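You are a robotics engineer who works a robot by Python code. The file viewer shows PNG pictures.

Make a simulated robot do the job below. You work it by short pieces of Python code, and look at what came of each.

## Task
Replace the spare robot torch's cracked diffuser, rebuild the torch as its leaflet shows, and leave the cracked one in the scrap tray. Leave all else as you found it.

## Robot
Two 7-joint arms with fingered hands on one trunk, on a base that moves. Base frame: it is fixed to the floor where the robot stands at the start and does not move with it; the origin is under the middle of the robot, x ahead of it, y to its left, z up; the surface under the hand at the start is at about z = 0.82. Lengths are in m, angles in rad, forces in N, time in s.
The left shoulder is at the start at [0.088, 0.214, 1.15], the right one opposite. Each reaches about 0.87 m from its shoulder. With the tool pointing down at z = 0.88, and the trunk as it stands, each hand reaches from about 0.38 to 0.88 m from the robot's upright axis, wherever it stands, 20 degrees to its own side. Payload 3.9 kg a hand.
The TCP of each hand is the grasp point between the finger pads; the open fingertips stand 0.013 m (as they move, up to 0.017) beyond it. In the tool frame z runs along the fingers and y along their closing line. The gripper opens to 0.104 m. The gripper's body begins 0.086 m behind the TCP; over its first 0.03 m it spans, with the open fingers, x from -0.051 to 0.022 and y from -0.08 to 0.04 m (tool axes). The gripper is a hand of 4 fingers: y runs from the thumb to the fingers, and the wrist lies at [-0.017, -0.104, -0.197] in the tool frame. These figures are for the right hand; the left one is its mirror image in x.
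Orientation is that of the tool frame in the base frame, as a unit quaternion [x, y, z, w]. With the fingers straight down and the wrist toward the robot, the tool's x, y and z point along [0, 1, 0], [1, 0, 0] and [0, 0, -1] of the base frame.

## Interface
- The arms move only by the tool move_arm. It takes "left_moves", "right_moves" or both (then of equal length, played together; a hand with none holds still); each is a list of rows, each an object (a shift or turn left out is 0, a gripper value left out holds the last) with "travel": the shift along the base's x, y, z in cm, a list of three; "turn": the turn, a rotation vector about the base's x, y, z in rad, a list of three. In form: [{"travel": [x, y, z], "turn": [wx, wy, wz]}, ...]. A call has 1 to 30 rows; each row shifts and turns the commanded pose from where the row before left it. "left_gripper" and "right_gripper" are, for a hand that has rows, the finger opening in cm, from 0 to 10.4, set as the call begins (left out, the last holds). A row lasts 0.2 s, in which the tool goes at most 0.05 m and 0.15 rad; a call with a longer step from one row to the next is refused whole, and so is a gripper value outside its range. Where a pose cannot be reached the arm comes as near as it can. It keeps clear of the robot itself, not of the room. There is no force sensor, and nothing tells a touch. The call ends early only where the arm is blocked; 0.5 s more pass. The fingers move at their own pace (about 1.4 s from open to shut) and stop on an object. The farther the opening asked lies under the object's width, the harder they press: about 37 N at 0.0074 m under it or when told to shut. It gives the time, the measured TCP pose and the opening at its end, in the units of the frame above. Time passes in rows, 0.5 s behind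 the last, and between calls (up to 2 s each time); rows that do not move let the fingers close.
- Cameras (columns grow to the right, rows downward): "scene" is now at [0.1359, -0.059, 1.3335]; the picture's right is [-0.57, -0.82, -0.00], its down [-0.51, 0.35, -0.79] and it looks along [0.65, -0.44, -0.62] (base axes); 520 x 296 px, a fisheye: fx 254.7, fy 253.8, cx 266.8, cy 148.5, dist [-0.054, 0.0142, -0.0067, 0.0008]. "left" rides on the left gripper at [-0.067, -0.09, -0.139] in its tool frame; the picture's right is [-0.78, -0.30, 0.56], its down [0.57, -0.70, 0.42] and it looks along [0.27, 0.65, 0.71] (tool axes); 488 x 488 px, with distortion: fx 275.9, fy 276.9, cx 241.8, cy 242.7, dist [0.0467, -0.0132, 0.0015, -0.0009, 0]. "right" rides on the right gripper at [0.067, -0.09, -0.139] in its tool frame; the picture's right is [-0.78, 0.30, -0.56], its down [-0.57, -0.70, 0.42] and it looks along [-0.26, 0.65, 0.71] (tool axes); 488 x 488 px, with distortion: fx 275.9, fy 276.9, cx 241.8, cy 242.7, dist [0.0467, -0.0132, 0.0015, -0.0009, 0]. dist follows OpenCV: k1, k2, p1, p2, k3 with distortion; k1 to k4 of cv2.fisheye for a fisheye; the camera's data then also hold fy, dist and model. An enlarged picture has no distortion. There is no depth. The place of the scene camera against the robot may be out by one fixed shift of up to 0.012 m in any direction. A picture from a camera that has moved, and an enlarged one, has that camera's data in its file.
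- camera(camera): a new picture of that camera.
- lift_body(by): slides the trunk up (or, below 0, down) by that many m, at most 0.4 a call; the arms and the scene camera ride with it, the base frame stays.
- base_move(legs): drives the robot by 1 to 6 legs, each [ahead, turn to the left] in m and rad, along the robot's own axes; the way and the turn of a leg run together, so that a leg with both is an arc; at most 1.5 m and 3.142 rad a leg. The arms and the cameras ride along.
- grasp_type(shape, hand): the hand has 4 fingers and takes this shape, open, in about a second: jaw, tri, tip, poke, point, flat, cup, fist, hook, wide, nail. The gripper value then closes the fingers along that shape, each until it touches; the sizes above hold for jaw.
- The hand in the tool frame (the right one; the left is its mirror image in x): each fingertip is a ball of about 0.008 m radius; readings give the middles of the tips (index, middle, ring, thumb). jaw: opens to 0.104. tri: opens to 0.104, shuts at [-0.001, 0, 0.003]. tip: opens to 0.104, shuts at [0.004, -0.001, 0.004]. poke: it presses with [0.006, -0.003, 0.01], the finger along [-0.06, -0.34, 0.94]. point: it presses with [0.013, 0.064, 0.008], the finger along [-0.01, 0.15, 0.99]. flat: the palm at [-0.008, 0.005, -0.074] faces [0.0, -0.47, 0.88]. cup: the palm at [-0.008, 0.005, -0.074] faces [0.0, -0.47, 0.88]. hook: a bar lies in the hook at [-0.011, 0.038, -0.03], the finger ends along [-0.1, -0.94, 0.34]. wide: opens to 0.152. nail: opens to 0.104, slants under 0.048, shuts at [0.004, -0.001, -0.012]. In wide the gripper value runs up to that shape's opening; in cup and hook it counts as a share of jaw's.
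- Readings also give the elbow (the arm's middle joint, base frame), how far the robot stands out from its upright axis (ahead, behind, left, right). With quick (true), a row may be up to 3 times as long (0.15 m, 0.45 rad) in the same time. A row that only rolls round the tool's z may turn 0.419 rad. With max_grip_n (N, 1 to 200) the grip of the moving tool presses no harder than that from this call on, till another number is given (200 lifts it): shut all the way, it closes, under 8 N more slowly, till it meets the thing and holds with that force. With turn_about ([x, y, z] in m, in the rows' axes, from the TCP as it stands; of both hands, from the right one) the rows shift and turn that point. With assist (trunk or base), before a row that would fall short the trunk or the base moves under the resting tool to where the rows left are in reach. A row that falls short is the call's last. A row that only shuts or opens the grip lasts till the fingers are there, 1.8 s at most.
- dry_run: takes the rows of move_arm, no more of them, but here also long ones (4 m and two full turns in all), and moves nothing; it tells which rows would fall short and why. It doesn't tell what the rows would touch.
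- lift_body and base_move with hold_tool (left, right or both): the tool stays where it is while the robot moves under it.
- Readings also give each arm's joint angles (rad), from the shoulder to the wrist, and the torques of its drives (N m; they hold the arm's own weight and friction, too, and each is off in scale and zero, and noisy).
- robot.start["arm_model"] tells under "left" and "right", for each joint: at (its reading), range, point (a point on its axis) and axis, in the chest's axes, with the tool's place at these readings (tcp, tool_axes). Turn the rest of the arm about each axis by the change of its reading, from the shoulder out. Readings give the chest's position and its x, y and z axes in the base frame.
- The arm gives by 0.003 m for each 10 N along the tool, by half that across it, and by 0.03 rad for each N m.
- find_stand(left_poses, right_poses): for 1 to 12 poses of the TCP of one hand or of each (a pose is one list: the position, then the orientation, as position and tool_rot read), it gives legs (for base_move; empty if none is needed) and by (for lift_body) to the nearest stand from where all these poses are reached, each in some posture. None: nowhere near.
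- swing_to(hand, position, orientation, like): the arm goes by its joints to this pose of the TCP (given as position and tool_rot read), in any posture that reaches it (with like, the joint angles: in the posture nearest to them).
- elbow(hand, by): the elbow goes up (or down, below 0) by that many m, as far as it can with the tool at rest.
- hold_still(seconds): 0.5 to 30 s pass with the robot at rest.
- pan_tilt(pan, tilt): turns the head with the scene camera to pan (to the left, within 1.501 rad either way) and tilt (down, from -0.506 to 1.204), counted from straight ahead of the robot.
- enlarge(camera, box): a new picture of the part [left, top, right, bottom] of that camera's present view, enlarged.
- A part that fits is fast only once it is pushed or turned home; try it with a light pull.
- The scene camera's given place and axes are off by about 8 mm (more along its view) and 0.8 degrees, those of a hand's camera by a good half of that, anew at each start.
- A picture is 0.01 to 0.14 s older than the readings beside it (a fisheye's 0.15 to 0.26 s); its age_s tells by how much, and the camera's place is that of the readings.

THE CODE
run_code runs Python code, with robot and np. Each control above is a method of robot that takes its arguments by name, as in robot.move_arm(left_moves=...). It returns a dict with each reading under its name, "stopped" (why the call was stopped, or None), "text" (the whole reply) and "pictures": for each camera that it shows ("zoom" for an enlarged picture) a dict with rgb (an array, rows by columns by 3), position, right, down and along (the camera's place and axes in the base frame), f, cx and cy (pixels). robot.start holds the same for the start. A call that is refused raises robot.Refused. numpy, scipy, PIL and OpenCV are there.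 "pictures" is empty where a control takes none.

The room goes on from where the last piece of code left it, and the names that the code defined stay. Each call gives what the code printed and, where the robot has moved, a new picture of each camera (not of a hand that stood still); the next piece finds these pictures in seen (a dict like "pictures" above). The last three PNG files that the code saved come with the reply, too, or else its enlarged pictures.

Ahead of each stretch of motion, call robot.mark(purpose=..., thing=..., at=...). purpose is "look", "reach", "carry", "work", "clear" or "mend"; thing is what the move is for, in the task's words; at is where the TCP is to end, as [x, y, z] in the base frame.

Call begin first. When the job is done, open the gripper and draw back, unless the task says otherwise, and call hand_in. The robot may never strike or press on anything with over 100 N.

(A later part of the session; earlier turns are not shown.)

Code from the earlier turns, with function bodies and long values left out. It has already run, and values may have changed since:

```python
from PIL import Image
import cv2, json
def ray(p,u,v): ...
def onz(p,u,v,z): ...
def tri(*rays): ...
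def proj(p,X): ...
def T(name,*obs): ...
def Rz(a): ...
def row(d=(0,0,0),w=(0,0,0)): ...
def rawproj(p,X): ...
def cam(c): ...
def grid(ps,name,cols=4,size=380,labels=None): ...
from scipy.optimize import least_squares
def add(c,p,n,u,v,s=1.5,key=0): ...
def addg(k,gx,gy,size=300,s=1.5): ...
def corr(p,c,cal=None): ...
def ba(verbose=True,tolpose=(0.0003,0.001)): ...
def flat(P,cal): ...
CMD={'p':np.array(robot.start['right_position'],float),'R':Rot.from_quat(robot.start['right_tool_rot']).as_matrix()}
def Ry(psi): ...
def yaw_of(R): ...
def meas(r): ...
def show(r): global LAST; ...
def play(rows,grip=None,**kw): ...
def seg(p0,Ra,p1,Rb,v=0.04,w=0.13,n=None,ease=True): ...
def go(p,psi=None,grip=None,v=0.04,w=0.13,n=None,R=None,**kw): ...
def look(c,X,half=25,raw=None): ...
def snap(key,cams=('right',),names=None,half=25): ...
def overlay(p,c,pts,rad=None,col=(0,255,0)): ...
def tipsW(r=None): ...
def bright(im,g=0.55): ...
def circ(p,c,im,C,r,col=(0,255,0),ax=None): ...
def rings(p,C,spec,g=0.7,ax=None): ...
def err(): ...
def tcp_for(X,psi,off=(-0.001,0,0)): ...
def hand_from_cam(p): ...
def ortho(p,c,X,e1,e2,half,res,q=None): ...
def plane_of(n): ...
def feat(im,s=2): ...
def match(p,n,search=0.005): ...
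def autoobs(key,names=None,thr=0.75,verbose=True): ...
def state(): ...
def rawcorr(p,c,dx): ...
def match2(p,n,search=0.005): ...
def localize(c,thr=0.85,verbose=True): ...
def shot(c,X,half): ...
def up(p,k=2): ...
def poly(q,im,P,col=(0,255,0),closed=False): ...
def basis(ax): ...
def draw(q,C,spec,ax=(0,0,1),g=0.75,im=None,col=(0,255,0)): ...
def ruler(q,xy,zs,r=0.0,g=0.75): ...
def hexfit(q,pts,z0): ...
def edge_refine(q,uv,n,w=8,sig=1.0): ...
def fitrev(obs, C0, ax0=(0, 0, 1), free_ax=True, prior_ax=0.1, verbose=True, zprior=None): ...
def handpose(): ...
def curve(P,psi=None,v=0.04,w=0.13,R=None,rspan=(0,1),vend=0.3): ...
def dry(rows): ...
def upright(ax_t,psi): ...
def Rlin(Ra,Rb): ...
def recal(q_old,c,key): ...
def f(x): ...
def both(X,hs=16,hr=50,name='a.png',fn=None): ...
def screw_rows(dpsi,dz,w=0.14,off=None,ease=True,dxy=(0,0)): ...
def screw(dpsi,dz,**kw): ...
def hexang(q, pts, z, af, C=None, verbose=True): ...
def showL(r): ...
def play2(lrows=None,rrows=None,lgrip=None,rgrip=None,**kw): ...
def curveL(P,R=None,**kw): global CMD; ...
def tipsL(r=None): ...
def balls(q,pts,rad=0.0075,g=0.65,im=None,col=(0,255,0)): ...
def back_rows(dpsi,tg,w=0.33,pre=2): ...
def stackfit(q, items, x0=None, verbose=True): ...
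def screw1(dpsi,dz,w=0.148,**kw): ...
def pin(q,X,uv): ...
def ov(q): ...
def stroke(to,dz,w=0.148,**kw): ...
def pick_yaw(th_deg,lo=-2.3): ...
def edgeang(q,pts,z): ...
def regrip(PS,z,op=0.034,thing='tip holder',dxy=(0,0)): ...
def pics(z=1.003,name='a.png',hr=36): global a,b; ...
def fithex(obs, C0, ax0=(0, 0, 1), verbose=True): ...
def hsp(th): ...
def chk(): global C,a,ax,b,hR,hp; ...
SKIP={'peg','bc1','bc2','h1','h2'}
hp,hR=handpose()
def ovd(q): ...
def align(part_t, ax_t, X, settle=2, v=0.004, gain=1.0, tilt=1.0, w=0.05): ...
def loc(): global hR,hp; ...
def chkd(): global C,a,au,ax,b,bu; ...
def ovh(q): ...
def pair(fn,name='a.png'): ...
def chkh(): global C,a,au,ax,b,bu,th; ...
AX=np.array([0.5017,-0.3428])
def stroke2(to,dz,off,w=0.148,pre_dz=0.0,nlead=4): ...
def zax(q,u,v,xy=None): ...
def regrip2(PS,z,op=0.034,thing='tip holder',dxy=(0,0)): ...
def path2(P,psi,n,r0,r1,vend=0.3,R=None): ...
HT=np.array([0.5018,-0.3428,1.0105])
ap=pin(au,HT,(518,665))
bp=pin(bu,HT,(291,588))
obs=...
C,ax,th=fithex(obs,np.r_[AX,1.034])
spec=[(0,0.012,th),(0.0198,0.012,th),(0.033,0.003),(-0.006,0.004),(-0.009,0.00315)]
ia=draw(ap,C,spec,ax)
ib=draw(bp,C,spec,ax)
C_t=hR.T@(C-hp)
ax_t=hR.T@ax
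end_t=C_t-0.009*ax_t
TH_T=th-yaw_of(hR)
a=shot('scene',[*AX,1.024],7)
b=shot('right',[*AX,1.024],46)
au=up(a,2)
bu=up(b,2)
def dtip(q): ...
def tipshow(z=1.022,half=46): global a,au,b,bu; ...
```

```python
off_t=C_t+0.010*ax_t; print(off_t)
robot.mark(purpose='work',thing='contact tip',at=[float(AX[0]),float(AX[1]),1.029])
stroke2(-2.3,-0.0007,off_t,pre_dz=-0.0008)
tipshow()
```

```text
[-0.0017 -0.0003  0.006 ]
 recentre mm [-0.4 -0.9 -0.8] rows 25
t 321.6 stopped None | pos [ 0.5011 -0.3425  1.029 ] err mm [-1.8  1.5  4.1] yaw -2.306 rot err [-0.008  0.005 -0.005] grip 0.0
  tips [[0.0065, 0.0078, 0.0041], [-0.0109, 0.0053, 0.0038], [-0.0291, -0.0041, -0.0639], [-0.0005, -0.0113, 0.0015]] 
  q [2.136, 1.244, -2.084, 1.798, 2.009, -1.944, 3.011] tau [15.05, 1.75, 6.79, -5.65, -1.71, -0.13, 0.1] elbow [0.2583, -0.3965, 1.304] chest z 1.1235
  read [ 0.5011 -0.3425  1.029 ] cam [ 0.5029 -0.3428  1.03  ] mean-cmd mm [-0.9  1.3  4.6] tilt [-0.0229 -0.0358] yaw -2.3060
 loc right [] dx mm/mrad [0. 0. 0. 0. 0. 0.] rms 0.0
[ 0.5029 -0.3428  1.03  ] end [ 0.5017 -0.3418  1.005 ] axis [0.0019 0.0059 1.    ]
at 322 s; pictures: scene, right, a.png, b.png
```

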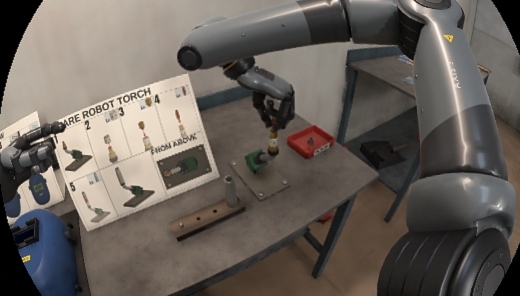

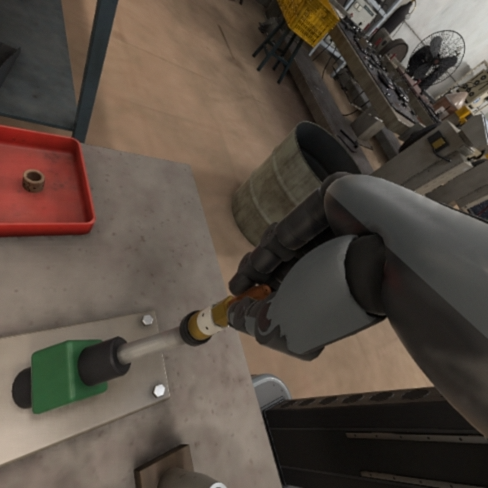

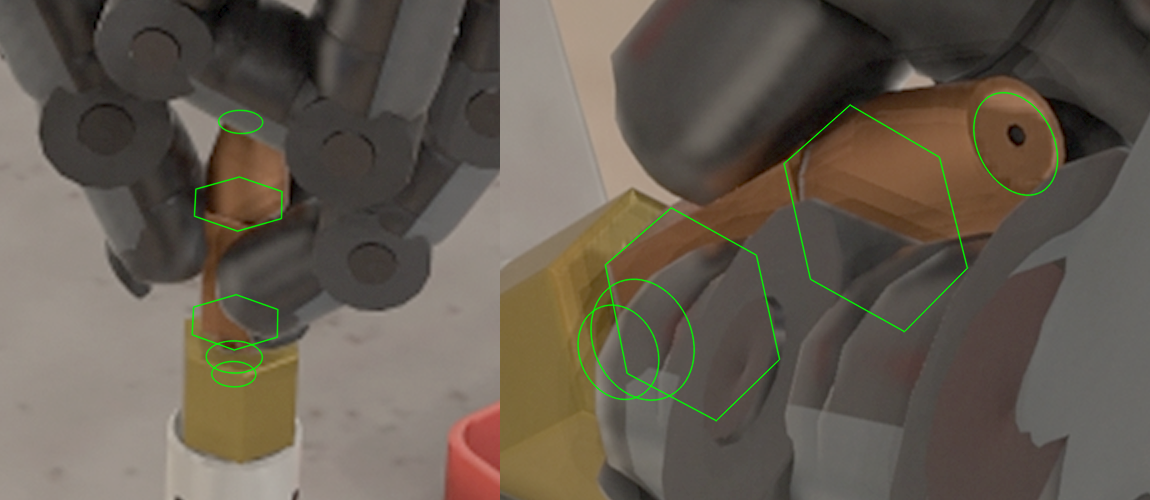

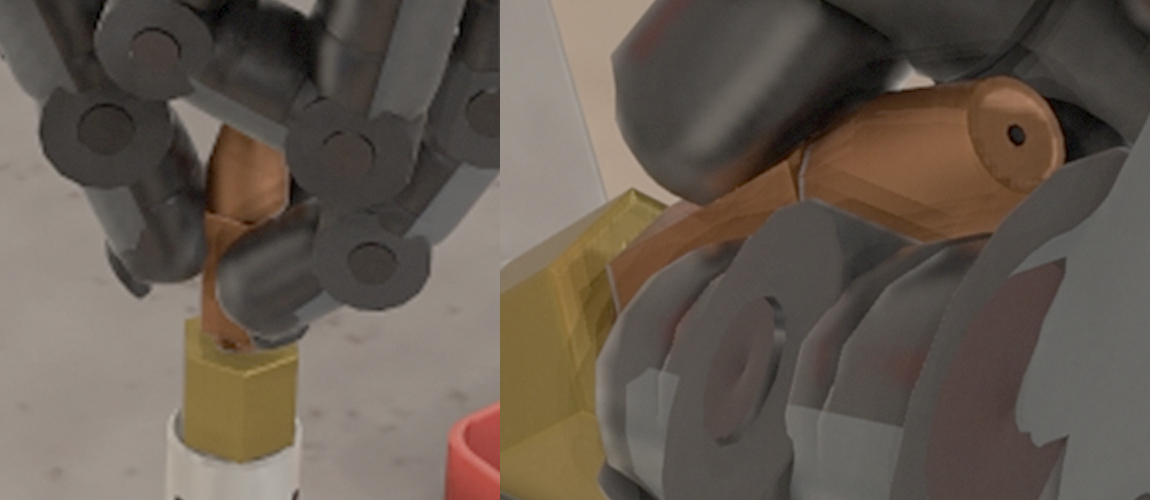

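```python
regrip2(3.0,1.0265,op=0.030,thing='contact tip',dxy=(-0.001,0))
def tipfree(z=1.028):
    global a,b,au,bu
    state(); loc(); print(hp)
    a=shot('scene',[*AX,z],7); b=shot('right',[*AX,z],46); au=up(a,2); bu=up(b,2)
    Image.fromarray(np.hstack([bright(au['rgb'],0.6)[200:800,280:780],bright(bu['rgb'],0.6)[200:800,150:880]])).save('b.png')
tipfree()
```

```text
t 327.0 stopped None | pos [ 0.5006 -0.3445  1.0314] err mm [ 0.  -0.7  4.9] yaw 2.996 rot err [ 0.    -0.    -0.004] grip 0.0308
  tips [[0.0092, 0.0231, 0.0037], [-0.0112, 0.0227, 0.0035], [-0.0302, -0.0064, -0.0543], [0.0, -0.024, 0.0038]] 
  q [1.958, 1.272, -1.911, 1.461, 2.426, -1.984, -2.505] tau [15.65, 0.63, 7.39, -4.61, -0.36, -0.73, 0.01] elbow [0.2662, -0.411, 1.2784] chest z 1.1247
  read [ 0.5006 -0.3445  1.0314] cam [ 0.5019 -0.3458  1.031 ] mean-cmd mm [ 0.7 -1.3  4.7] tilt [ 0.001  -0.0002] yaw 2.9959
 loc right [] dx mm/mrad [0. 0. 0. 0. 0. 0.] rms 0.0
[ 0.5019 -0.3458  1.031 ]
at 327 s; pictures: scene, right, b.png
```

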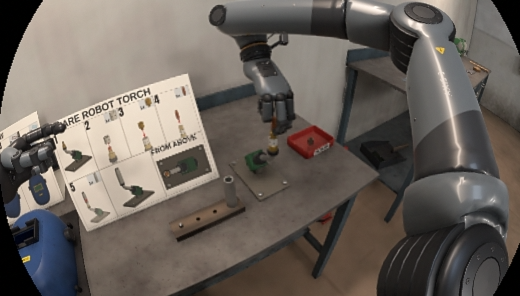

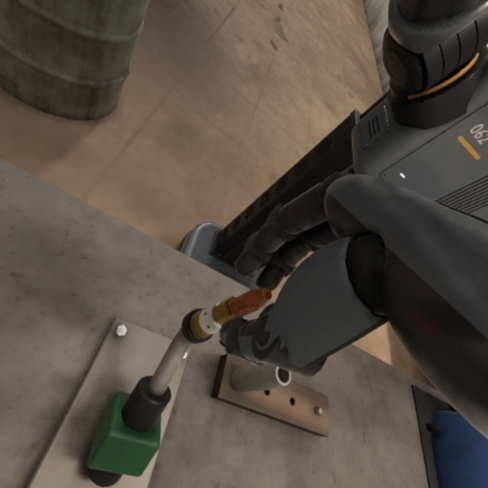

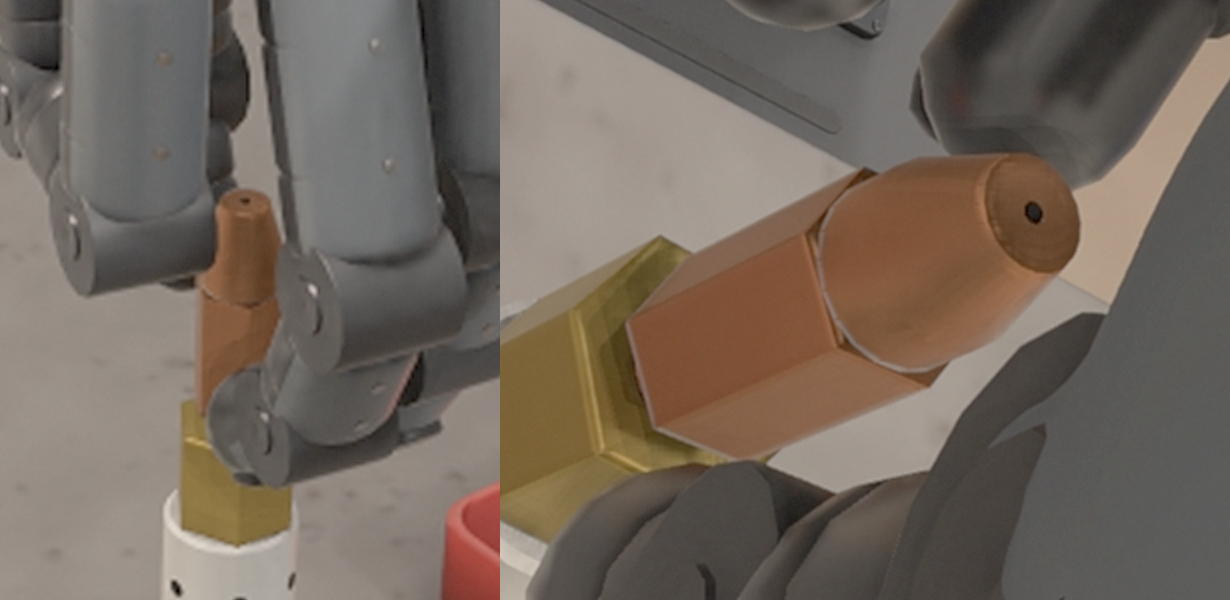

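```python
def R_(u,v): return (u-350,v+200)
def S_(u,v): return (u+280,v+200)
print('top z',zax(au,*S_(244,201)),zax(bu,*R_(1033,212)), tri(ray(au,*S_(244,201)),ray(bu,*R_(1033,212))))
edgeang(bu,[R_(865,167),R_(807,235),R_(839,345),R_(927,390)],1.034)
edgeang(bu,[R_(693,253),R_(626,323),R_(655,428)],1.014)
print('holder'); edgeang(bu,[R_(660,236),R_(573,312),R_(600,452)],1.0105)
print('yaw deg',np.degrees(yaw_of(hR))%60)
```

```text
top z 1.047261359830831 1.0469342906240935 (array([ 0.5022, -0.3427,  1.0471]), [0.0003753147411677405, 0.000375314741167862])
 edges [33.4 32.8 29.1] len [6.7 6.6 6.5] mean 31.8
 edges [31.7 33.4] len [7.5 6.8] mean 32.5
holder
 edges [27.9 28.3] len [9.1 9. ] mean 28.1
yaw deg 51.652842898148094
at 327 s; pictures: none, as the robot has not moved
```

```python
robot.mark(purpose='work',thing='contact tip',at=[float(AX[0]),float(AX[1]),1.028])
play([row((0,0.0008,-0.001)),row(),row(),row()],grip=0,max_grip_n=25)
print(LAST.get('right_gripper',None))
```

```text
t 328.3 stopped None | pos [ 0.5006 -0.3439  1.0296] err mm [ 0.  -0.9  4.1] yaw 2.996 rot err [-0.001  0.002 -0.004] grip 0.0045
  tips [[0.0075, 0.009, 0.0035], [-0.0113, 0.0081, 0.004], [-0.0302, -0.0064, -0.0543], [-0.0001, -0.0142, 0.0029]] 
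  q [1.957, 1.271, -1.911, 1.463, 2.428, -1.983, -2.501] tau [16.34, 1.94, 6.86, -3.79, -0.31, -0.5, 0.04] elbow [0.2604, -0.4094, 1.2733] chest z 1.1247
None
at 328 s; pictures: scene, right
```

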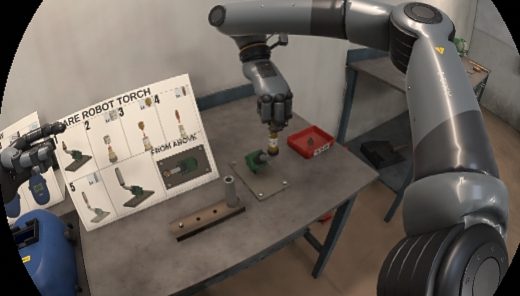

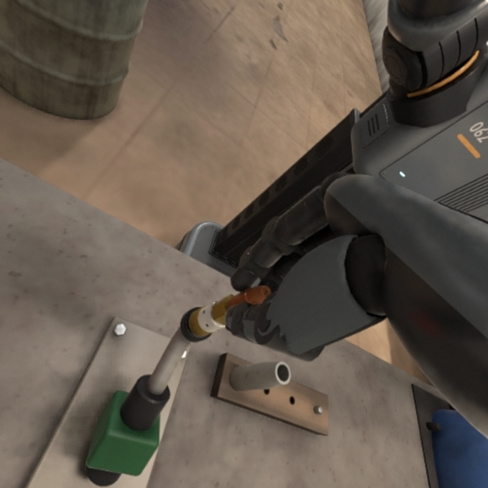

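```python
def stroke3(to,dz,off,w=0.148,pre_dz=0.0,nlead=4,wait=0):
    dpsi=to-CMD['psi']; rows=screw_rows(dpsi,dz,w=w,off=off)
    dxy=np.r_[AX-(CMD['p']+CMD['R']@off)[:2],pre_dz]; print(' recentre mm',np.round(dxy*1000,1),'rows',len(rows))
    for x in rows[:nlead]: x['travel']=list(np.array(x['travel'])+dxy*100/nlead)
    rows=[row()]*wait+rows
    n=len(rows); parts=[rows] if n<=30 else [rows[:n//2],rows[n//2:]]
    for pr in parts: r=play(pr)
    CMD['psi']=to; return r
offs=np.array([-0.0015,-0.0003,0])
stroke3(-2.3,-0.0006,offs,wait=1)
tipfree()
```

```text
recentre mm [ 0.6 -1.3  0. ] rows 37
t 332.5 stopped None | pos [ 0.5002 -0.3415  1.0285] err mm [-1.2 -0.2  3.3] yaw 0.420 rot err [ 0.003  0.001 -0.003] grip 0.0027
  tips [[0.0071, 0.008, 0.0035], [-0.0113, 0.0057, 0.0028], [-0.0304, -0.0043, -0.0648], [0.0012, -0.01, 0.0023]] 
  q [2.14, 2.049, -2.028, 2.25, 1.731, -0.916, 0.152] tau [10.25, -4.65, 11.32, -3.3, -1.07, 2.48, 0.19] elbow [0.0751, -0.4966, 1.2172] chest z 1.1243
t 336.6 stopped None | pos [ 0.5021 -0.3425  1.0279] err mm [-0.5  1.5  3. ] yaw -2.305 rot err [-0.001 -0.002 -0.005] grip 0.0028
  tips [[0.0071, 0.008, 0.0035], [-0.0113, 0.0057, 0.0028], [-0.0304, -0.0043, -0.0648], [-0.0006, -0.0095, 0.0027]] 
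  q [2.175, 1.262, -2.128, 1.815, 2.025, -1.894, 2.995] tau [17.37, 2.01, 7.23, -7.3, -2.62, -1.38, 0.25] elbow [0.2508, -0.3987, 1.3127] chest z 1.1252
  read [ 0.5021 -0.3425  1.0279] cam [ 0.5026 -0.3425  1.0299] mean-cmd mm [-0.3  1.5  4. ] tilt [0.002  0.0018] yaw -2.3054
 loc right [] dx mm/mrad [0. 0. 0. 0. 0. 0.] rms 0.0
[ 0.5026 -0.3425  1.0299]
at 337 s; pictures: scene, right, b.png
```

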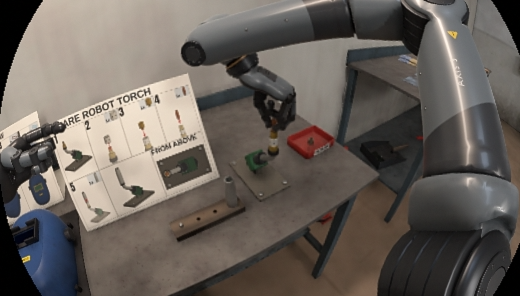

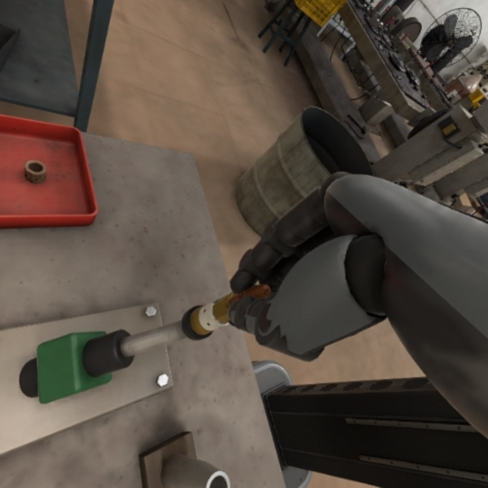

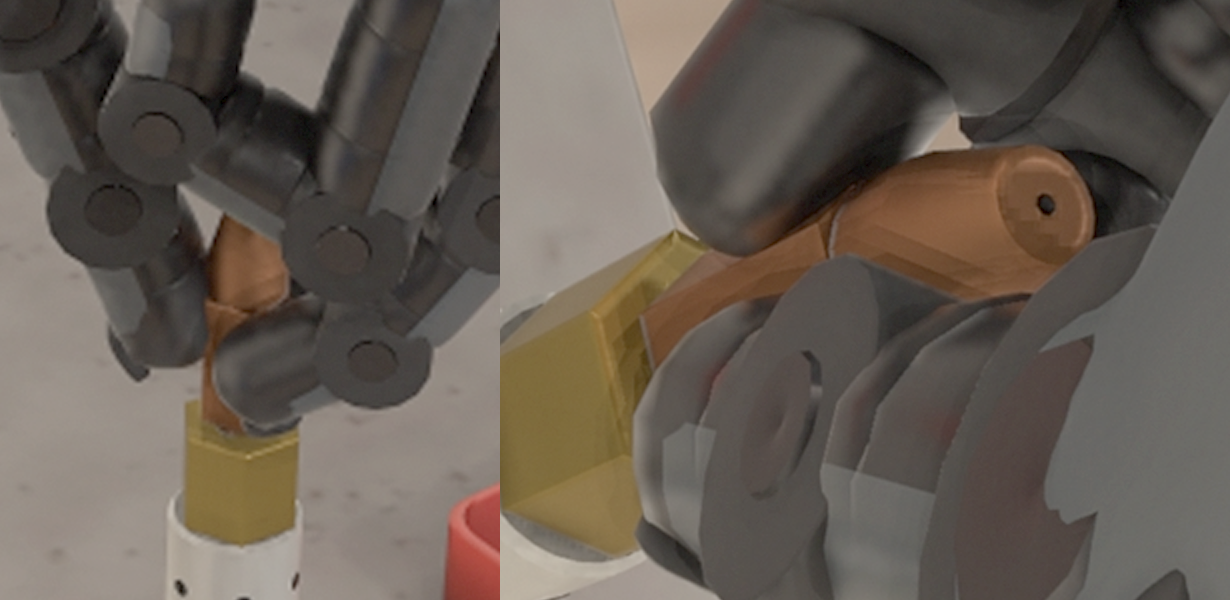

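```python
regrip2(3.05,1.0245,op=0.030,thing='contact tip',dxy=(-0.0005,0.0008))
tipfree()
```

```text
t 342.0 stopped None | pos [ 0.4992 -0.3433  1.028 ] err mm [-1.9 -0.3  3.5] yaw 3.044 rot err [-0.004 -0.001 -0.006] grip 0.0319
  tips [[0.0082, 0.0231, 0.0042], [-0.0109, 0.0221, 0.0045], [-0.03, -0.0067, -0.0546], [-0.0001, -0.0235, 0.0016]] 
  q [1.977, 1.258, -1.943, 1.471, 2.416, -1.979, -2.548] tau [16.08, 1.43, 6.91, -4.38, -0.32, -0.73, 0.02] elbow [0.2665, -0.4082, 1.2799] chest z 1.1258
  read [ 0.4992 -0.3433  1.028 ] cam [ 0.5018 -0.343   1.0288] mean-cmd mm [-0.6 -0.2  3.9] tilt [ 0.0014 -0.0043] yaw 3.0429
 loc right [] dx mm/mrad [0. 0. 0. 0. 0. 0.] rms 0.0
[ 0.5018 -0.343   1.0288]
at 342 s; pictures: scene, right, b.png
```

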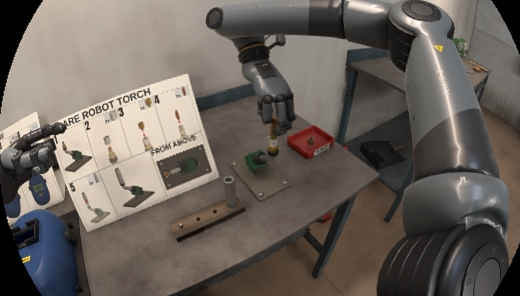

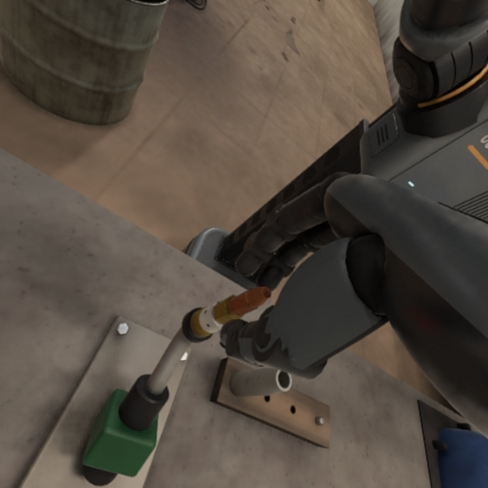

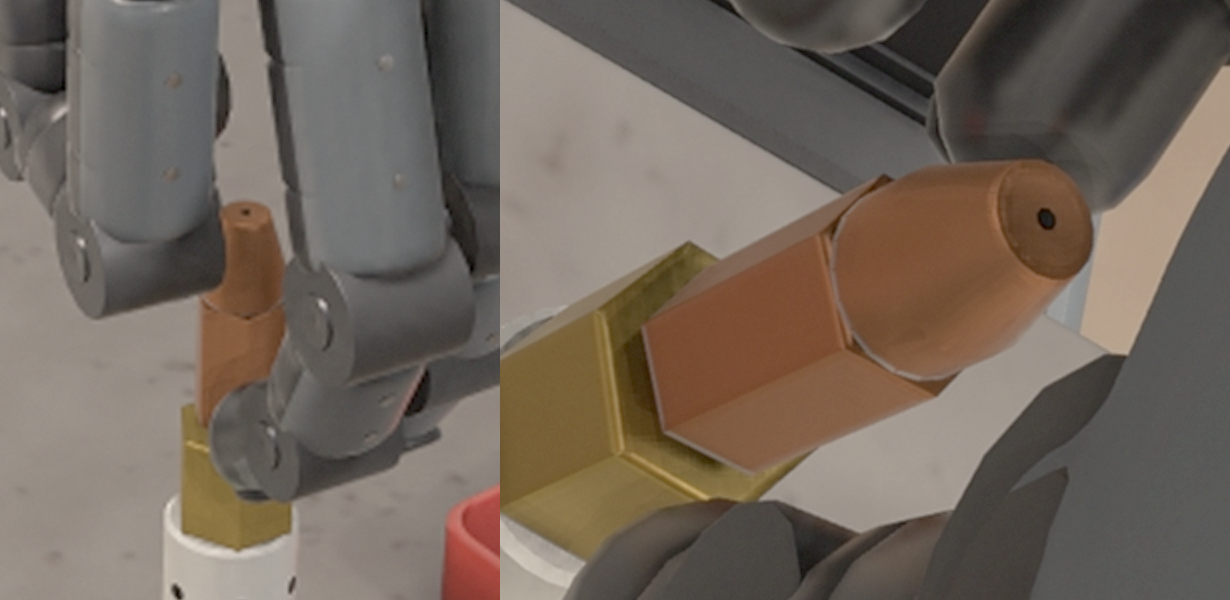

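```python
def tipgap(dot_s,hb_s):
    # height of the nose dot over the holder's front bottom corner, both in the scene zoom
    return zax(au,*S_(*dot_s))-zax(au,*S_(*hb_s))
print(tipgap((246,212),(238,548)))
robot.mark(purpose='work',thing='contact tip',at=[float(AX[0]),float(AX[1]),1.027])
play([row()],grip=0,max_grip_n=25)
stroke3(-2.3,-0.0007,offs,wait=1)
tipfree()
```

```text
0.05704262035349361
t 343.7 stopped None | pos [ 0.501  -0.3448  1.0289] err mm [-0.1 -1.8  4.4] yaw 3.043 rot err [-0.004  0.002 -0.007] grip 0.0002
  tips [[0.0076, 0.0082, 0.0044], [-0.0109, 0.0076, 0.0045], [-0.0302, -0.0073, -0.0588], [0.0004, -0.011, 0.003]] 
  q [1.976, 1.257, -1.943, 1.468, 2.417, -1.979, -2.548] tau [15.37, 1.3, 7.07, -4.47, -0.09, -1.2, 0.09] elbow [0.2665, -0.4082, 1.2799] chest z 1.1258
 recentre mm [ 0.2 -1.3  0. ] rows 38
t 348.0 stopped None | pos [ 0.5004 -0.3425  1.0272] err mm [-0.8 -1.2  3. ] yaw 0.512 rot err [ 0.007 -0.004 -0.008] grip 0.0002
  tips [[0.0076, 0.0082, 0.0044], [-0.0116, 0.0063, 0.003], [-0.0305, -0.0041, -0.065], [0.0004, -0.011, 0.003]] 
  q [2.135, 2.037, -2.014, 2.211, 1.836, -0.918, 0.0] tau [10.85, -3.21, 11.35, -4.42, -1.55, 2.23, -0.02] elbow [0.0782, -0.4973, 1.2177] chest z 1.1227
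t 352.4 stopped None | pos [ 0.5038 -0.3435  1.0268] err mm [1.2 0.5 3. ] yaw -2.305 rot err [-0.004  0.001 -0.005] grip 0.0002
  tips [[0.0075, 0.0065, 0.0039], [-0.0114, 0.0057, 0.0041], [-0.0305, -0.0041, -0.065], [-0.0019, -0.0108, 0.0025]] 
  q [2.162, 1.262, -2.112, 1.815, 2.016, -1.904, 3.0] tau [16.1, 1.57, 7.14, -7.43, -2.63, -1.56, 0.4] elbow [0.2527, -0.3983, 1.3075] chest z 1.1242
  read [ 0.5038 -0.3435  1.0268] cam [ 0.5048 -0.3423  1.0272] mean-cmd mm [1.7 1.1 3.2] tilt [-0.0001 -0.0048] yaw -2.3053
 loc right [] dx mm/mrad [0. 0. 0. 0. 0. 0.] rms 0.0
[ 0.5048 -0.3423  1.0272]
at 352 s; pictures: scene, right, b.png
```

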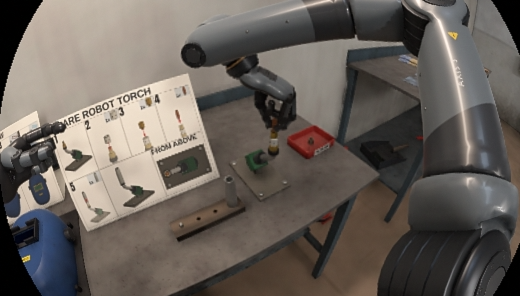

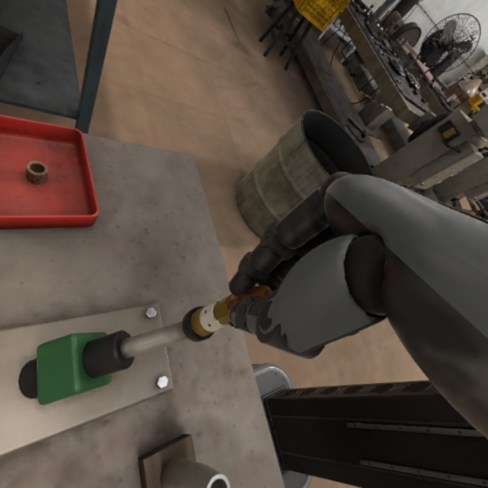

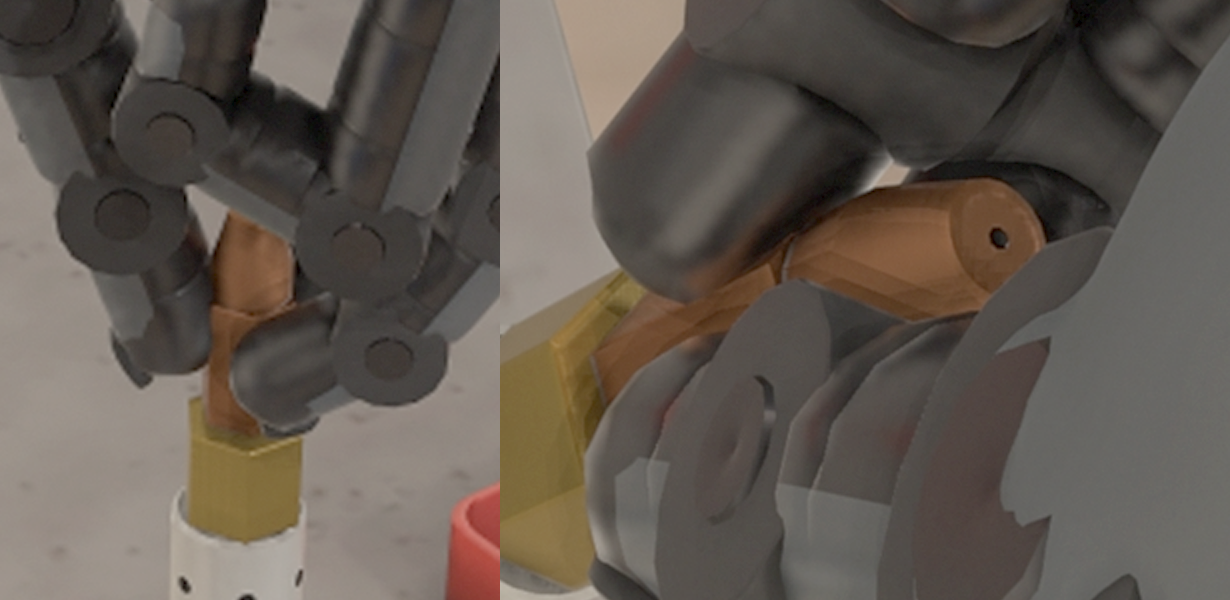

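```python
regrip2(3.05,1.0238,op=0.030,thing='contact tip',dxy=(-0.0005,0.0008))
tipfree()
```

```text
t 357.7 stopped None | pos [ 0.4995 -0.3442  1.0295] err mm [-1.6 -1.2  5.7] yaw 3.045 rot err [-0.003  0.003 -0.005] grip 0.03
  tips [[0.0093, 0.0233, 0.0035], [-0.0108, 0.0222, 0.0037], [-0.03, -0.0067, -0.0547], [-0.0002, -0.0245, 0.0027]] 
  q [1.976, 1.26, -1.936, 1.47, 2.414, -1.986, -2.548] tau [16.34, 1.0, 6.26, -4.65, -0.31, -0.73, -0.03] elbow [0.2649, -0.4065, 1.2807] chest z 1.124
  read [ 0.4995 -0.3442  1.0295] cam [ 0.501  -0.3452  1.0291] mean-cmd mm [-0.9 -1.7  5.5] tilt [-0.0009 -0.0036] yaw 3.0454
 loc right [] dx mm/mrad [0. 0. 0. 0. 0. 0.] rms 0.0
[ 0.501  -0.3452  1.0291]
at 358 s; pictures: scene, right, b.png
```

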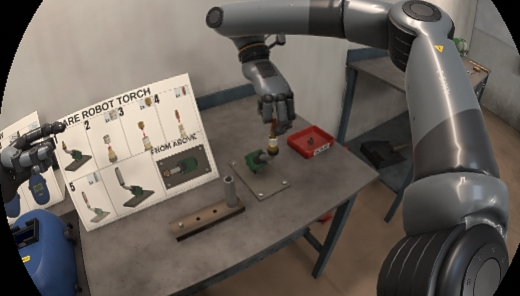

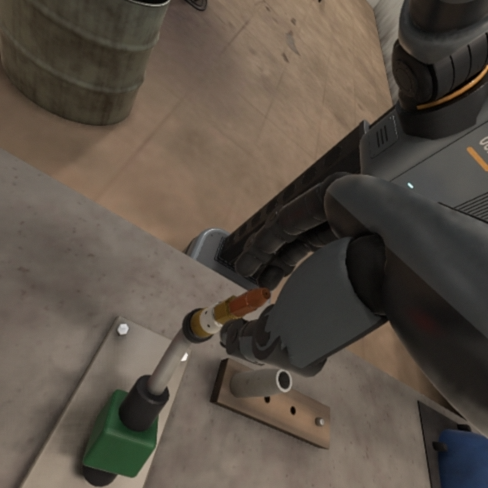

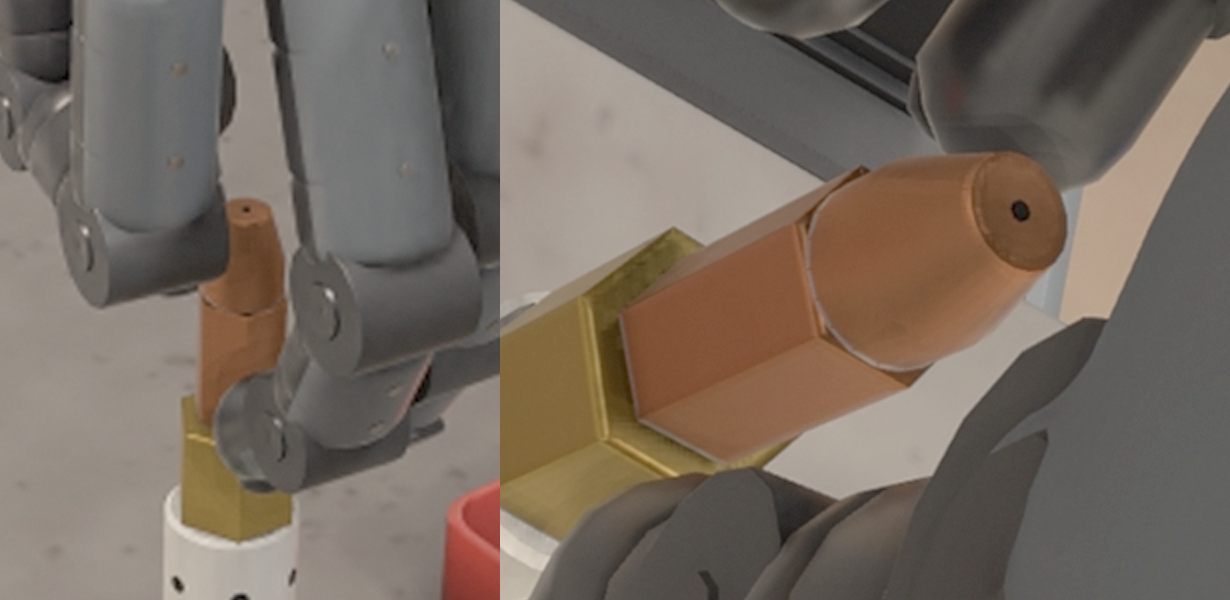

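```python
def gapfit(q,hol_top,tip_bot,tip_top,dot,hol_bot=()):
    def cor(C,z,af,th,u,v):
        e=[proj(q,np.r_[C[:2],z]+af/np.sqrt(3)*np.array([np.cos(th+k*np.pi/3),np.sin(th+k*np.pi/3),0]))-[u,v] for k in range(6)]
        return min(e,key=np.linalg.norm)
    def f(x):
        C=x[:3]; r=[]
        for u,v in hol_top: r+=list(cor(C,C[2],0.0158,x[4],u,v))
        for u,v in hol_bot: r+=list(cor(C,C[2]-0.0157,0.0158,x[4],u,v))
        for u,v in tip_bot: r+=list(cor(C,C[2]+x[3],0.0118,x[5],u,v))
        for u,v in tip_top: r+=list(cor(C,C[2]+x[3]+0.0198,0.0118,x[5],u,v))
        if dot: r+=list(proj(q,C+[0,0,x[3]+0.033])-dot)
        return np.array(r+list((C-HT)/0.0005))
    s=min((least_squares(f,np.r_[HT,0.001,0.48,t],x_scale=[0.001]*4+[0.02]*2) for t in (0,0.35,0.7)),key=lambda s:s.cost)
    print(' C',s.x[:3],'gap mm %.2f'%(s.x[3]*1000),'holder deg %.1f tip deg %.1f'%(np.degrees(s.x[4])%60,np.degrees(s.x[5])%60),'res',np.round(s.fun,0))
    return s.x
gapfit(bu,[R_(672,228),R_(587,298),R_(606,437)],[R_(621,316),R_(639,418),R_(723,461)],[R_(862,167),R_(794,225),R_(819,336),R_(906,385)],R_(1020,210))
print(tipgap((246,210),(240,540)), np.degrees(yaw_of(hR))%60)
```

```text
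C [ 0.5007 -0.3418  1.0097] gap mm 1.02 holder deg 28.3 tip deg 29.7 res [ 3. -2. -3. -1.  0.  2. -0. -4.  1. -0.  3.  3. -2. -2. -0. -2. -2.  1.
  2.  2. -1.  1. -2.  2. -2.]
0.055902796448911385 54.49094143875686
at 358 s; pictures: none, as the robot has not moved
```

```python
robot.mark(purpose='work',thing='contact tip',at=[float(AX[0]),float(AX[1]),1.027])
play([row()],grip=0,max_grip_n=200)
stroke3(-0.9,0.0,offs,wait=1)
tipfree()
```

```text
t 359.6 stopped None | pos [ 0.5    -0.3449  1.0275] err mm [-1.1 -1.9  3.7] yaw 3.047 rot err [ 0.     0.006 -0.003] grip 0.0001
  tips [[0.0068, 0.0055, 0.0047], [-0.0119, 0.0072, 0.0038], [-0.0299, -0.0072, -0.0589], [0.0003, -0.0109, 0.0015]] 
  q [1.972, 1.258, -1.936, 1.464, 2.417, -1.99, -2.55] tau [16.23, 1.03, 7.02, -3.74, 0.06, -0.87, -0.11] elbow [0.2668, -0.4069, 1.2802] chest z 1.1243
 recentre mm [ 0.2 -1.3  0. ] rows 28
t 365.9 stopped None | pos [ 0.5037 -0.3411  1.0274] err mm [0.6 1.  3.6] yaw -0.903 rot err [-0.007 -0.005 -0.003] grip 0.0001
  tips [[0.0071, 0.0045, 0.0027], [-0.0112, 0.0082, 0.0038], [-0.0296, -0.0043, -0.0646], [-0.0009, -0.0102, 0.0023]] 
  q [2.054, 1.766, -1.981, 2.368, 1.21, -1.518, 1.866] tau [11.07, 0.14, 8.41, -5.95, -2.31, -0.98, -0.03] elbow [0.1464, -0.4824, 1.2541] chest z 1.1258
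  read [ 0.5037 -0.3411  1.0274] cam [ 0.5042 -0.3412  1.0292] mean-cmd mm [0.9 1.  4.5] tilt [ 0.0035 -0.0046] yaw -0.9019
 loc right ['boltA', 'boltD'] dx mm/mrad [-0.8  0.1  0.  -0.1 -0.7 -0.1] rms 0.4
[ 0.5044 -0.3405  1.0286]
at 366 s; pictures: scene, right, b.png
```

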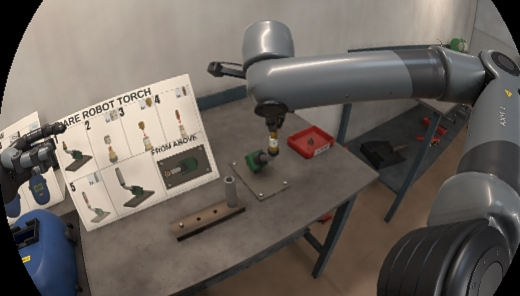

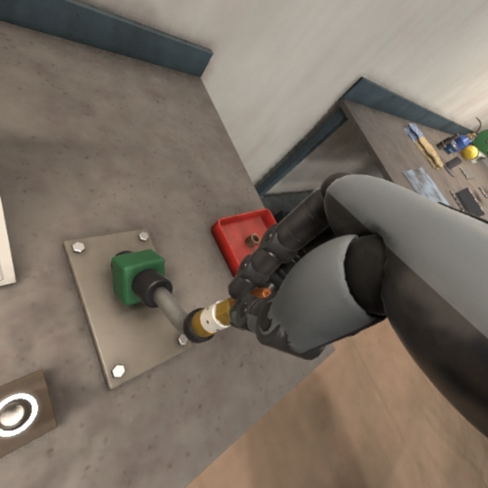

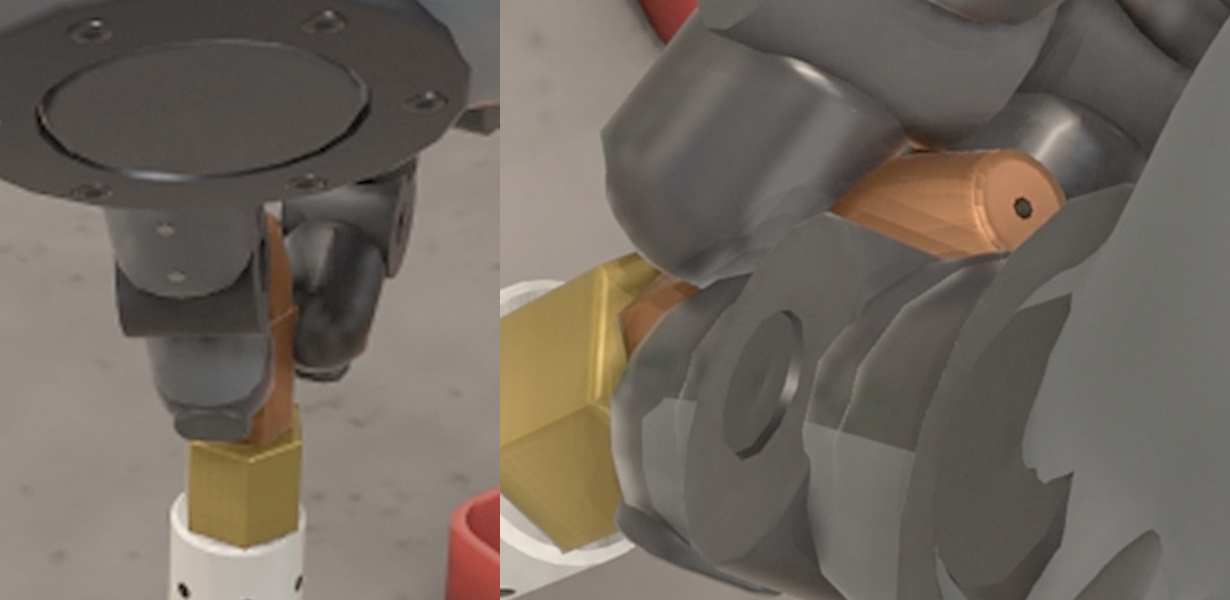

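```python
screw(-0.55,-0.0001,off=offs,w=0.12)
tipfree()
```

```text
t 367.4 stopped None | pos [ 0.503  -0.3411  1.0276] err mm [-0.2  1.8  3.9] yaw -1.449 rot err [-0.002 -0.006  0.001] grip 0.0001
  tips [[0.0073, 0.0027, 0.0025], [-0.0112, 0.0082, 0.0038], [-0.0296, -0.0043, -0.0646], [-0.0009, -0.0102, 0.0023]] 
  q [2.093, 1.545, -1.99, 2.204, 1.475, -1.763, 2.363] tau [12.2, 0.91, 7.48, -6.05, -2.14, -1.41, 0.19] elbow [0.1979, -0.4547, 1.2763] chest z 1.124
  read [ 0.503  -0.3411  1.0276] cam [ 0.5037 -0.3414  1.0277] mean-cmd mm [0.1 1.7 4. ] tilt [ 0.0057 -0.0013] yaw -1.4491
 loc right ['boltD'] dx mm/mrad [-3.2  0.9 -1.  -0.6 -1.7 -0.3] rms 1.63
[ 0.5059 -0.3387  1.0261]
at 367 s; pictures: scene, right, b.png
```

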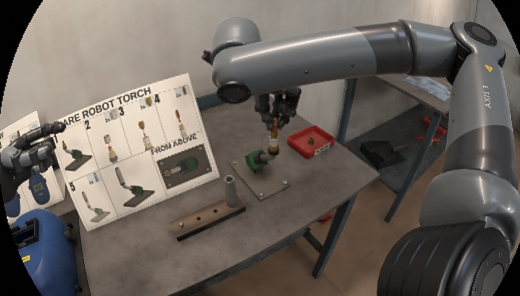

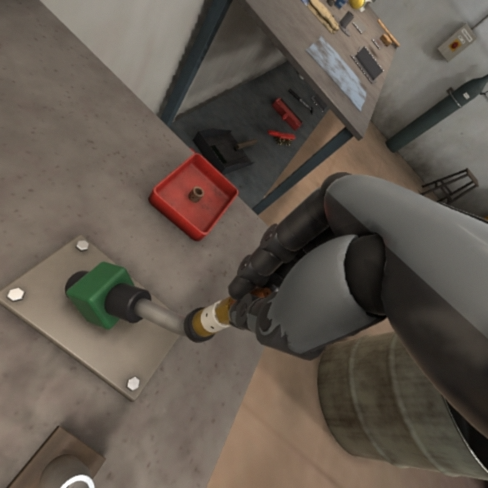

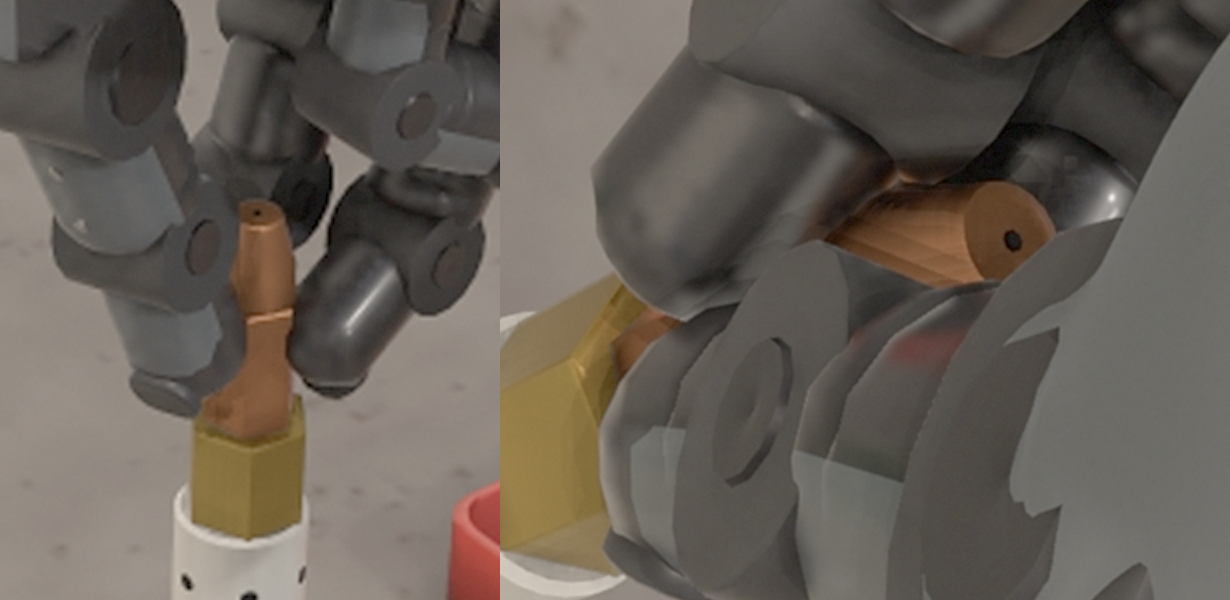

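```python
prev=(au,bu)
screw(-0.5,-0.0001,off=offs,w=0.12)
SKIP_old=set(SKIP)
tipfree()
Image.fromarray(np.hstack([cv2.resize(bright(q['rgb'],0.6)[380:800,400:660],None,fx=2,fy=2,interpolation=cv2.INTER_CUBIC) for q in (prev[0],au)])).save('a.png')
```

```text
t 368.9 stopped None | pos [ 0.505  -0.3427  1.0283] err mm [2.  0.9 4.7] yaw -1.955 rot err [-0.004 -0.009 -0.005] grip 0.0001
  tips [[0.0064, 0.0015, 0.0036], [-0.0112, 0.0082, 0.0038], [-0.0296, -0.0043, -0.0646], [-0.0036, -0.0113, 0.0019]] 
  q [2.072, 1.384, -1.972, 1.99, 1.765, -1.904, 2.772] tau [13.72, 1.62, 7.3, -4.65, -1.15, -1.55, 0.12] elbow [0.2346, -0.4242, 1.2902] chest z 1.1252
  read [ 0.505  -0.3427  1.0283] cam [ 0.5057 -0.3436  1.0273] mean-cmd mm [2.4 0.5 4.2] tilt [ 0.0101 -0.0027] yaw -1.9561
 loc right ['boltD'] dx mm/mrad [ 0.  -0.1  0.   0.   0.   0. ] rms 0.04
[ 0.5057 -0.3436  1.0273]
at 369 s; pictures: scene, right, b.png, a.png
```

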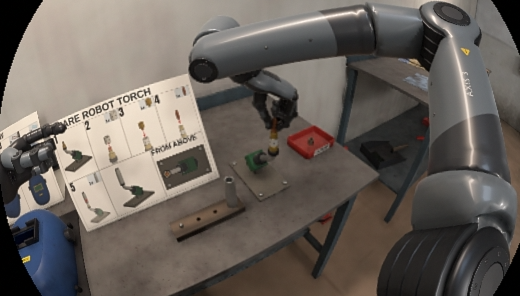

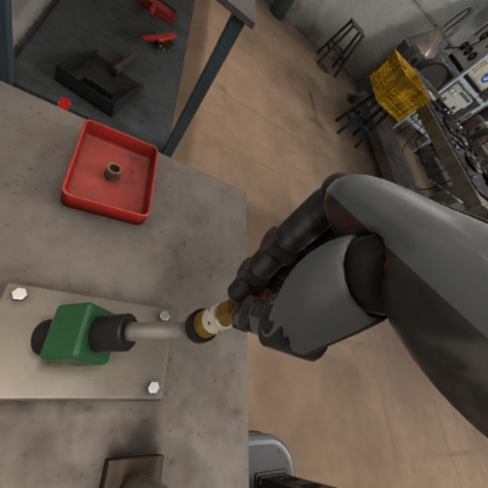

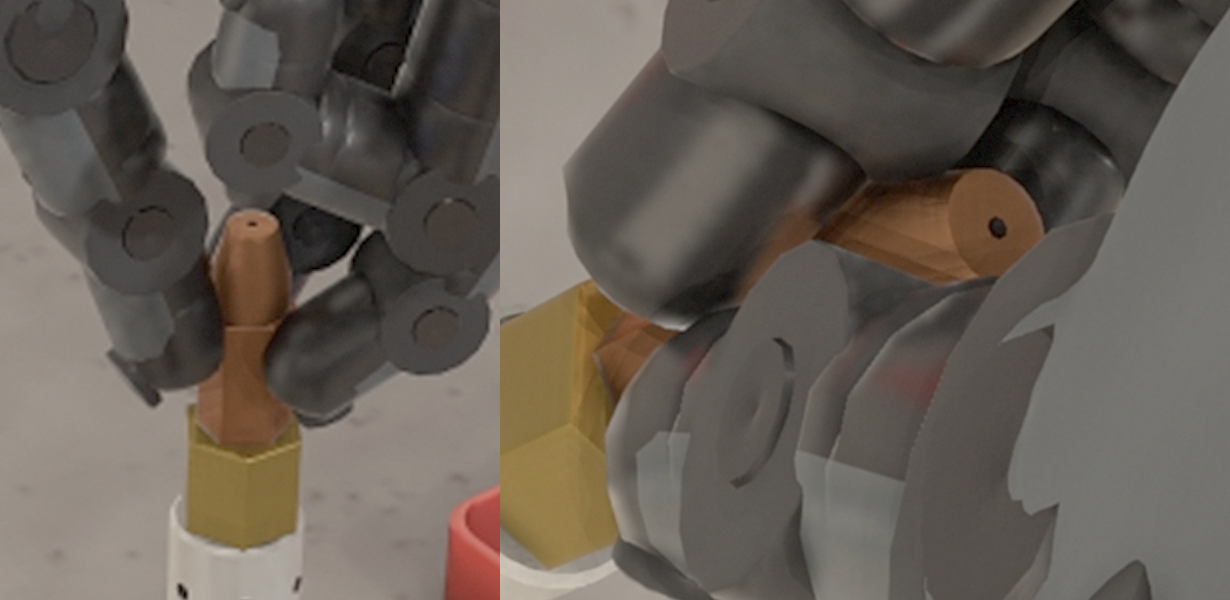

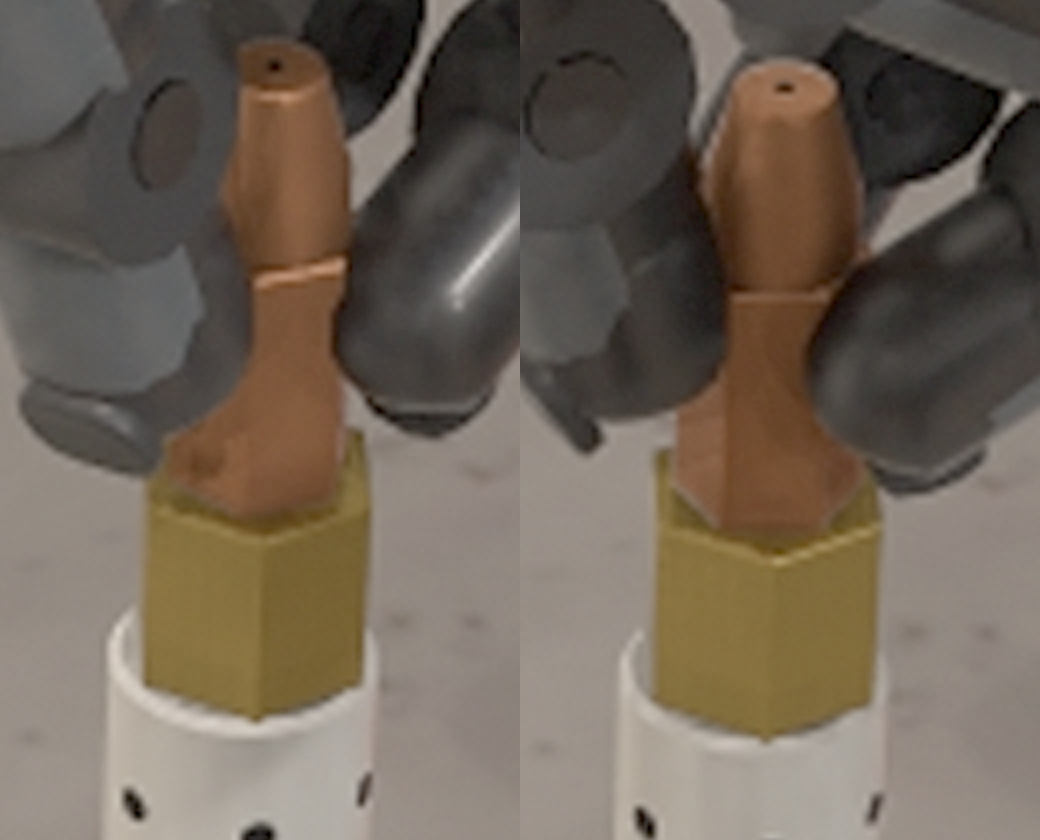

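```python
prev=(au,bu)
screw(-0.35,0,off=offs,w=0.1)
tipfree()
def cmp2(): Image.fromarray(np.hstack([cv2.resize(bright(q['rgb'],0.6)[380:800,400:660],None,fx=2,fy=2,interpolation=cv2.INTER_CUBIC) for q in (prev[0],au)])).save('a.png')
cmp2()
```

```text
t 370.3 stopped None | pos [ 0.5046 -0.3447  1.0291] err mm [ 2.  -0.7  5.5] yaw -2.303 rot err [-0.007 -0.002 -0.003] grip 0.0001
  tips [[0.0065, -0.0047, 0.0008], [-0.011, 0.009, 0.0036], [-0.0296, -0.0043, -0.0646], [-0.0011, -0.0096, 0.0015]] 
  q [2.157, 1.264, -2.107, 1.81, 2.011, -1.904, 2.997] tau [14.28, 0.59, 6.81, -4.74, -0.72, -1.49, 0.07] elbow [0.2498, -0.4015, 1.3072] chest z 1.126
  read [ 0.5046 -0.3447  1.0291] cam [ 0.505  -0.3447  1.0288] mean-cmd mm [ 2.2 -0.7  5.4] tilt [ 0.0029 -0.0059] yaw -2.3035
 loc right [] dx mm/mrad [0. 0. 0. 0. 0. 0.] rms 0.0
[ 0.505  -0.3447  1.0288]
at 370 s; pictures: scene, right, b.png, a.png
```

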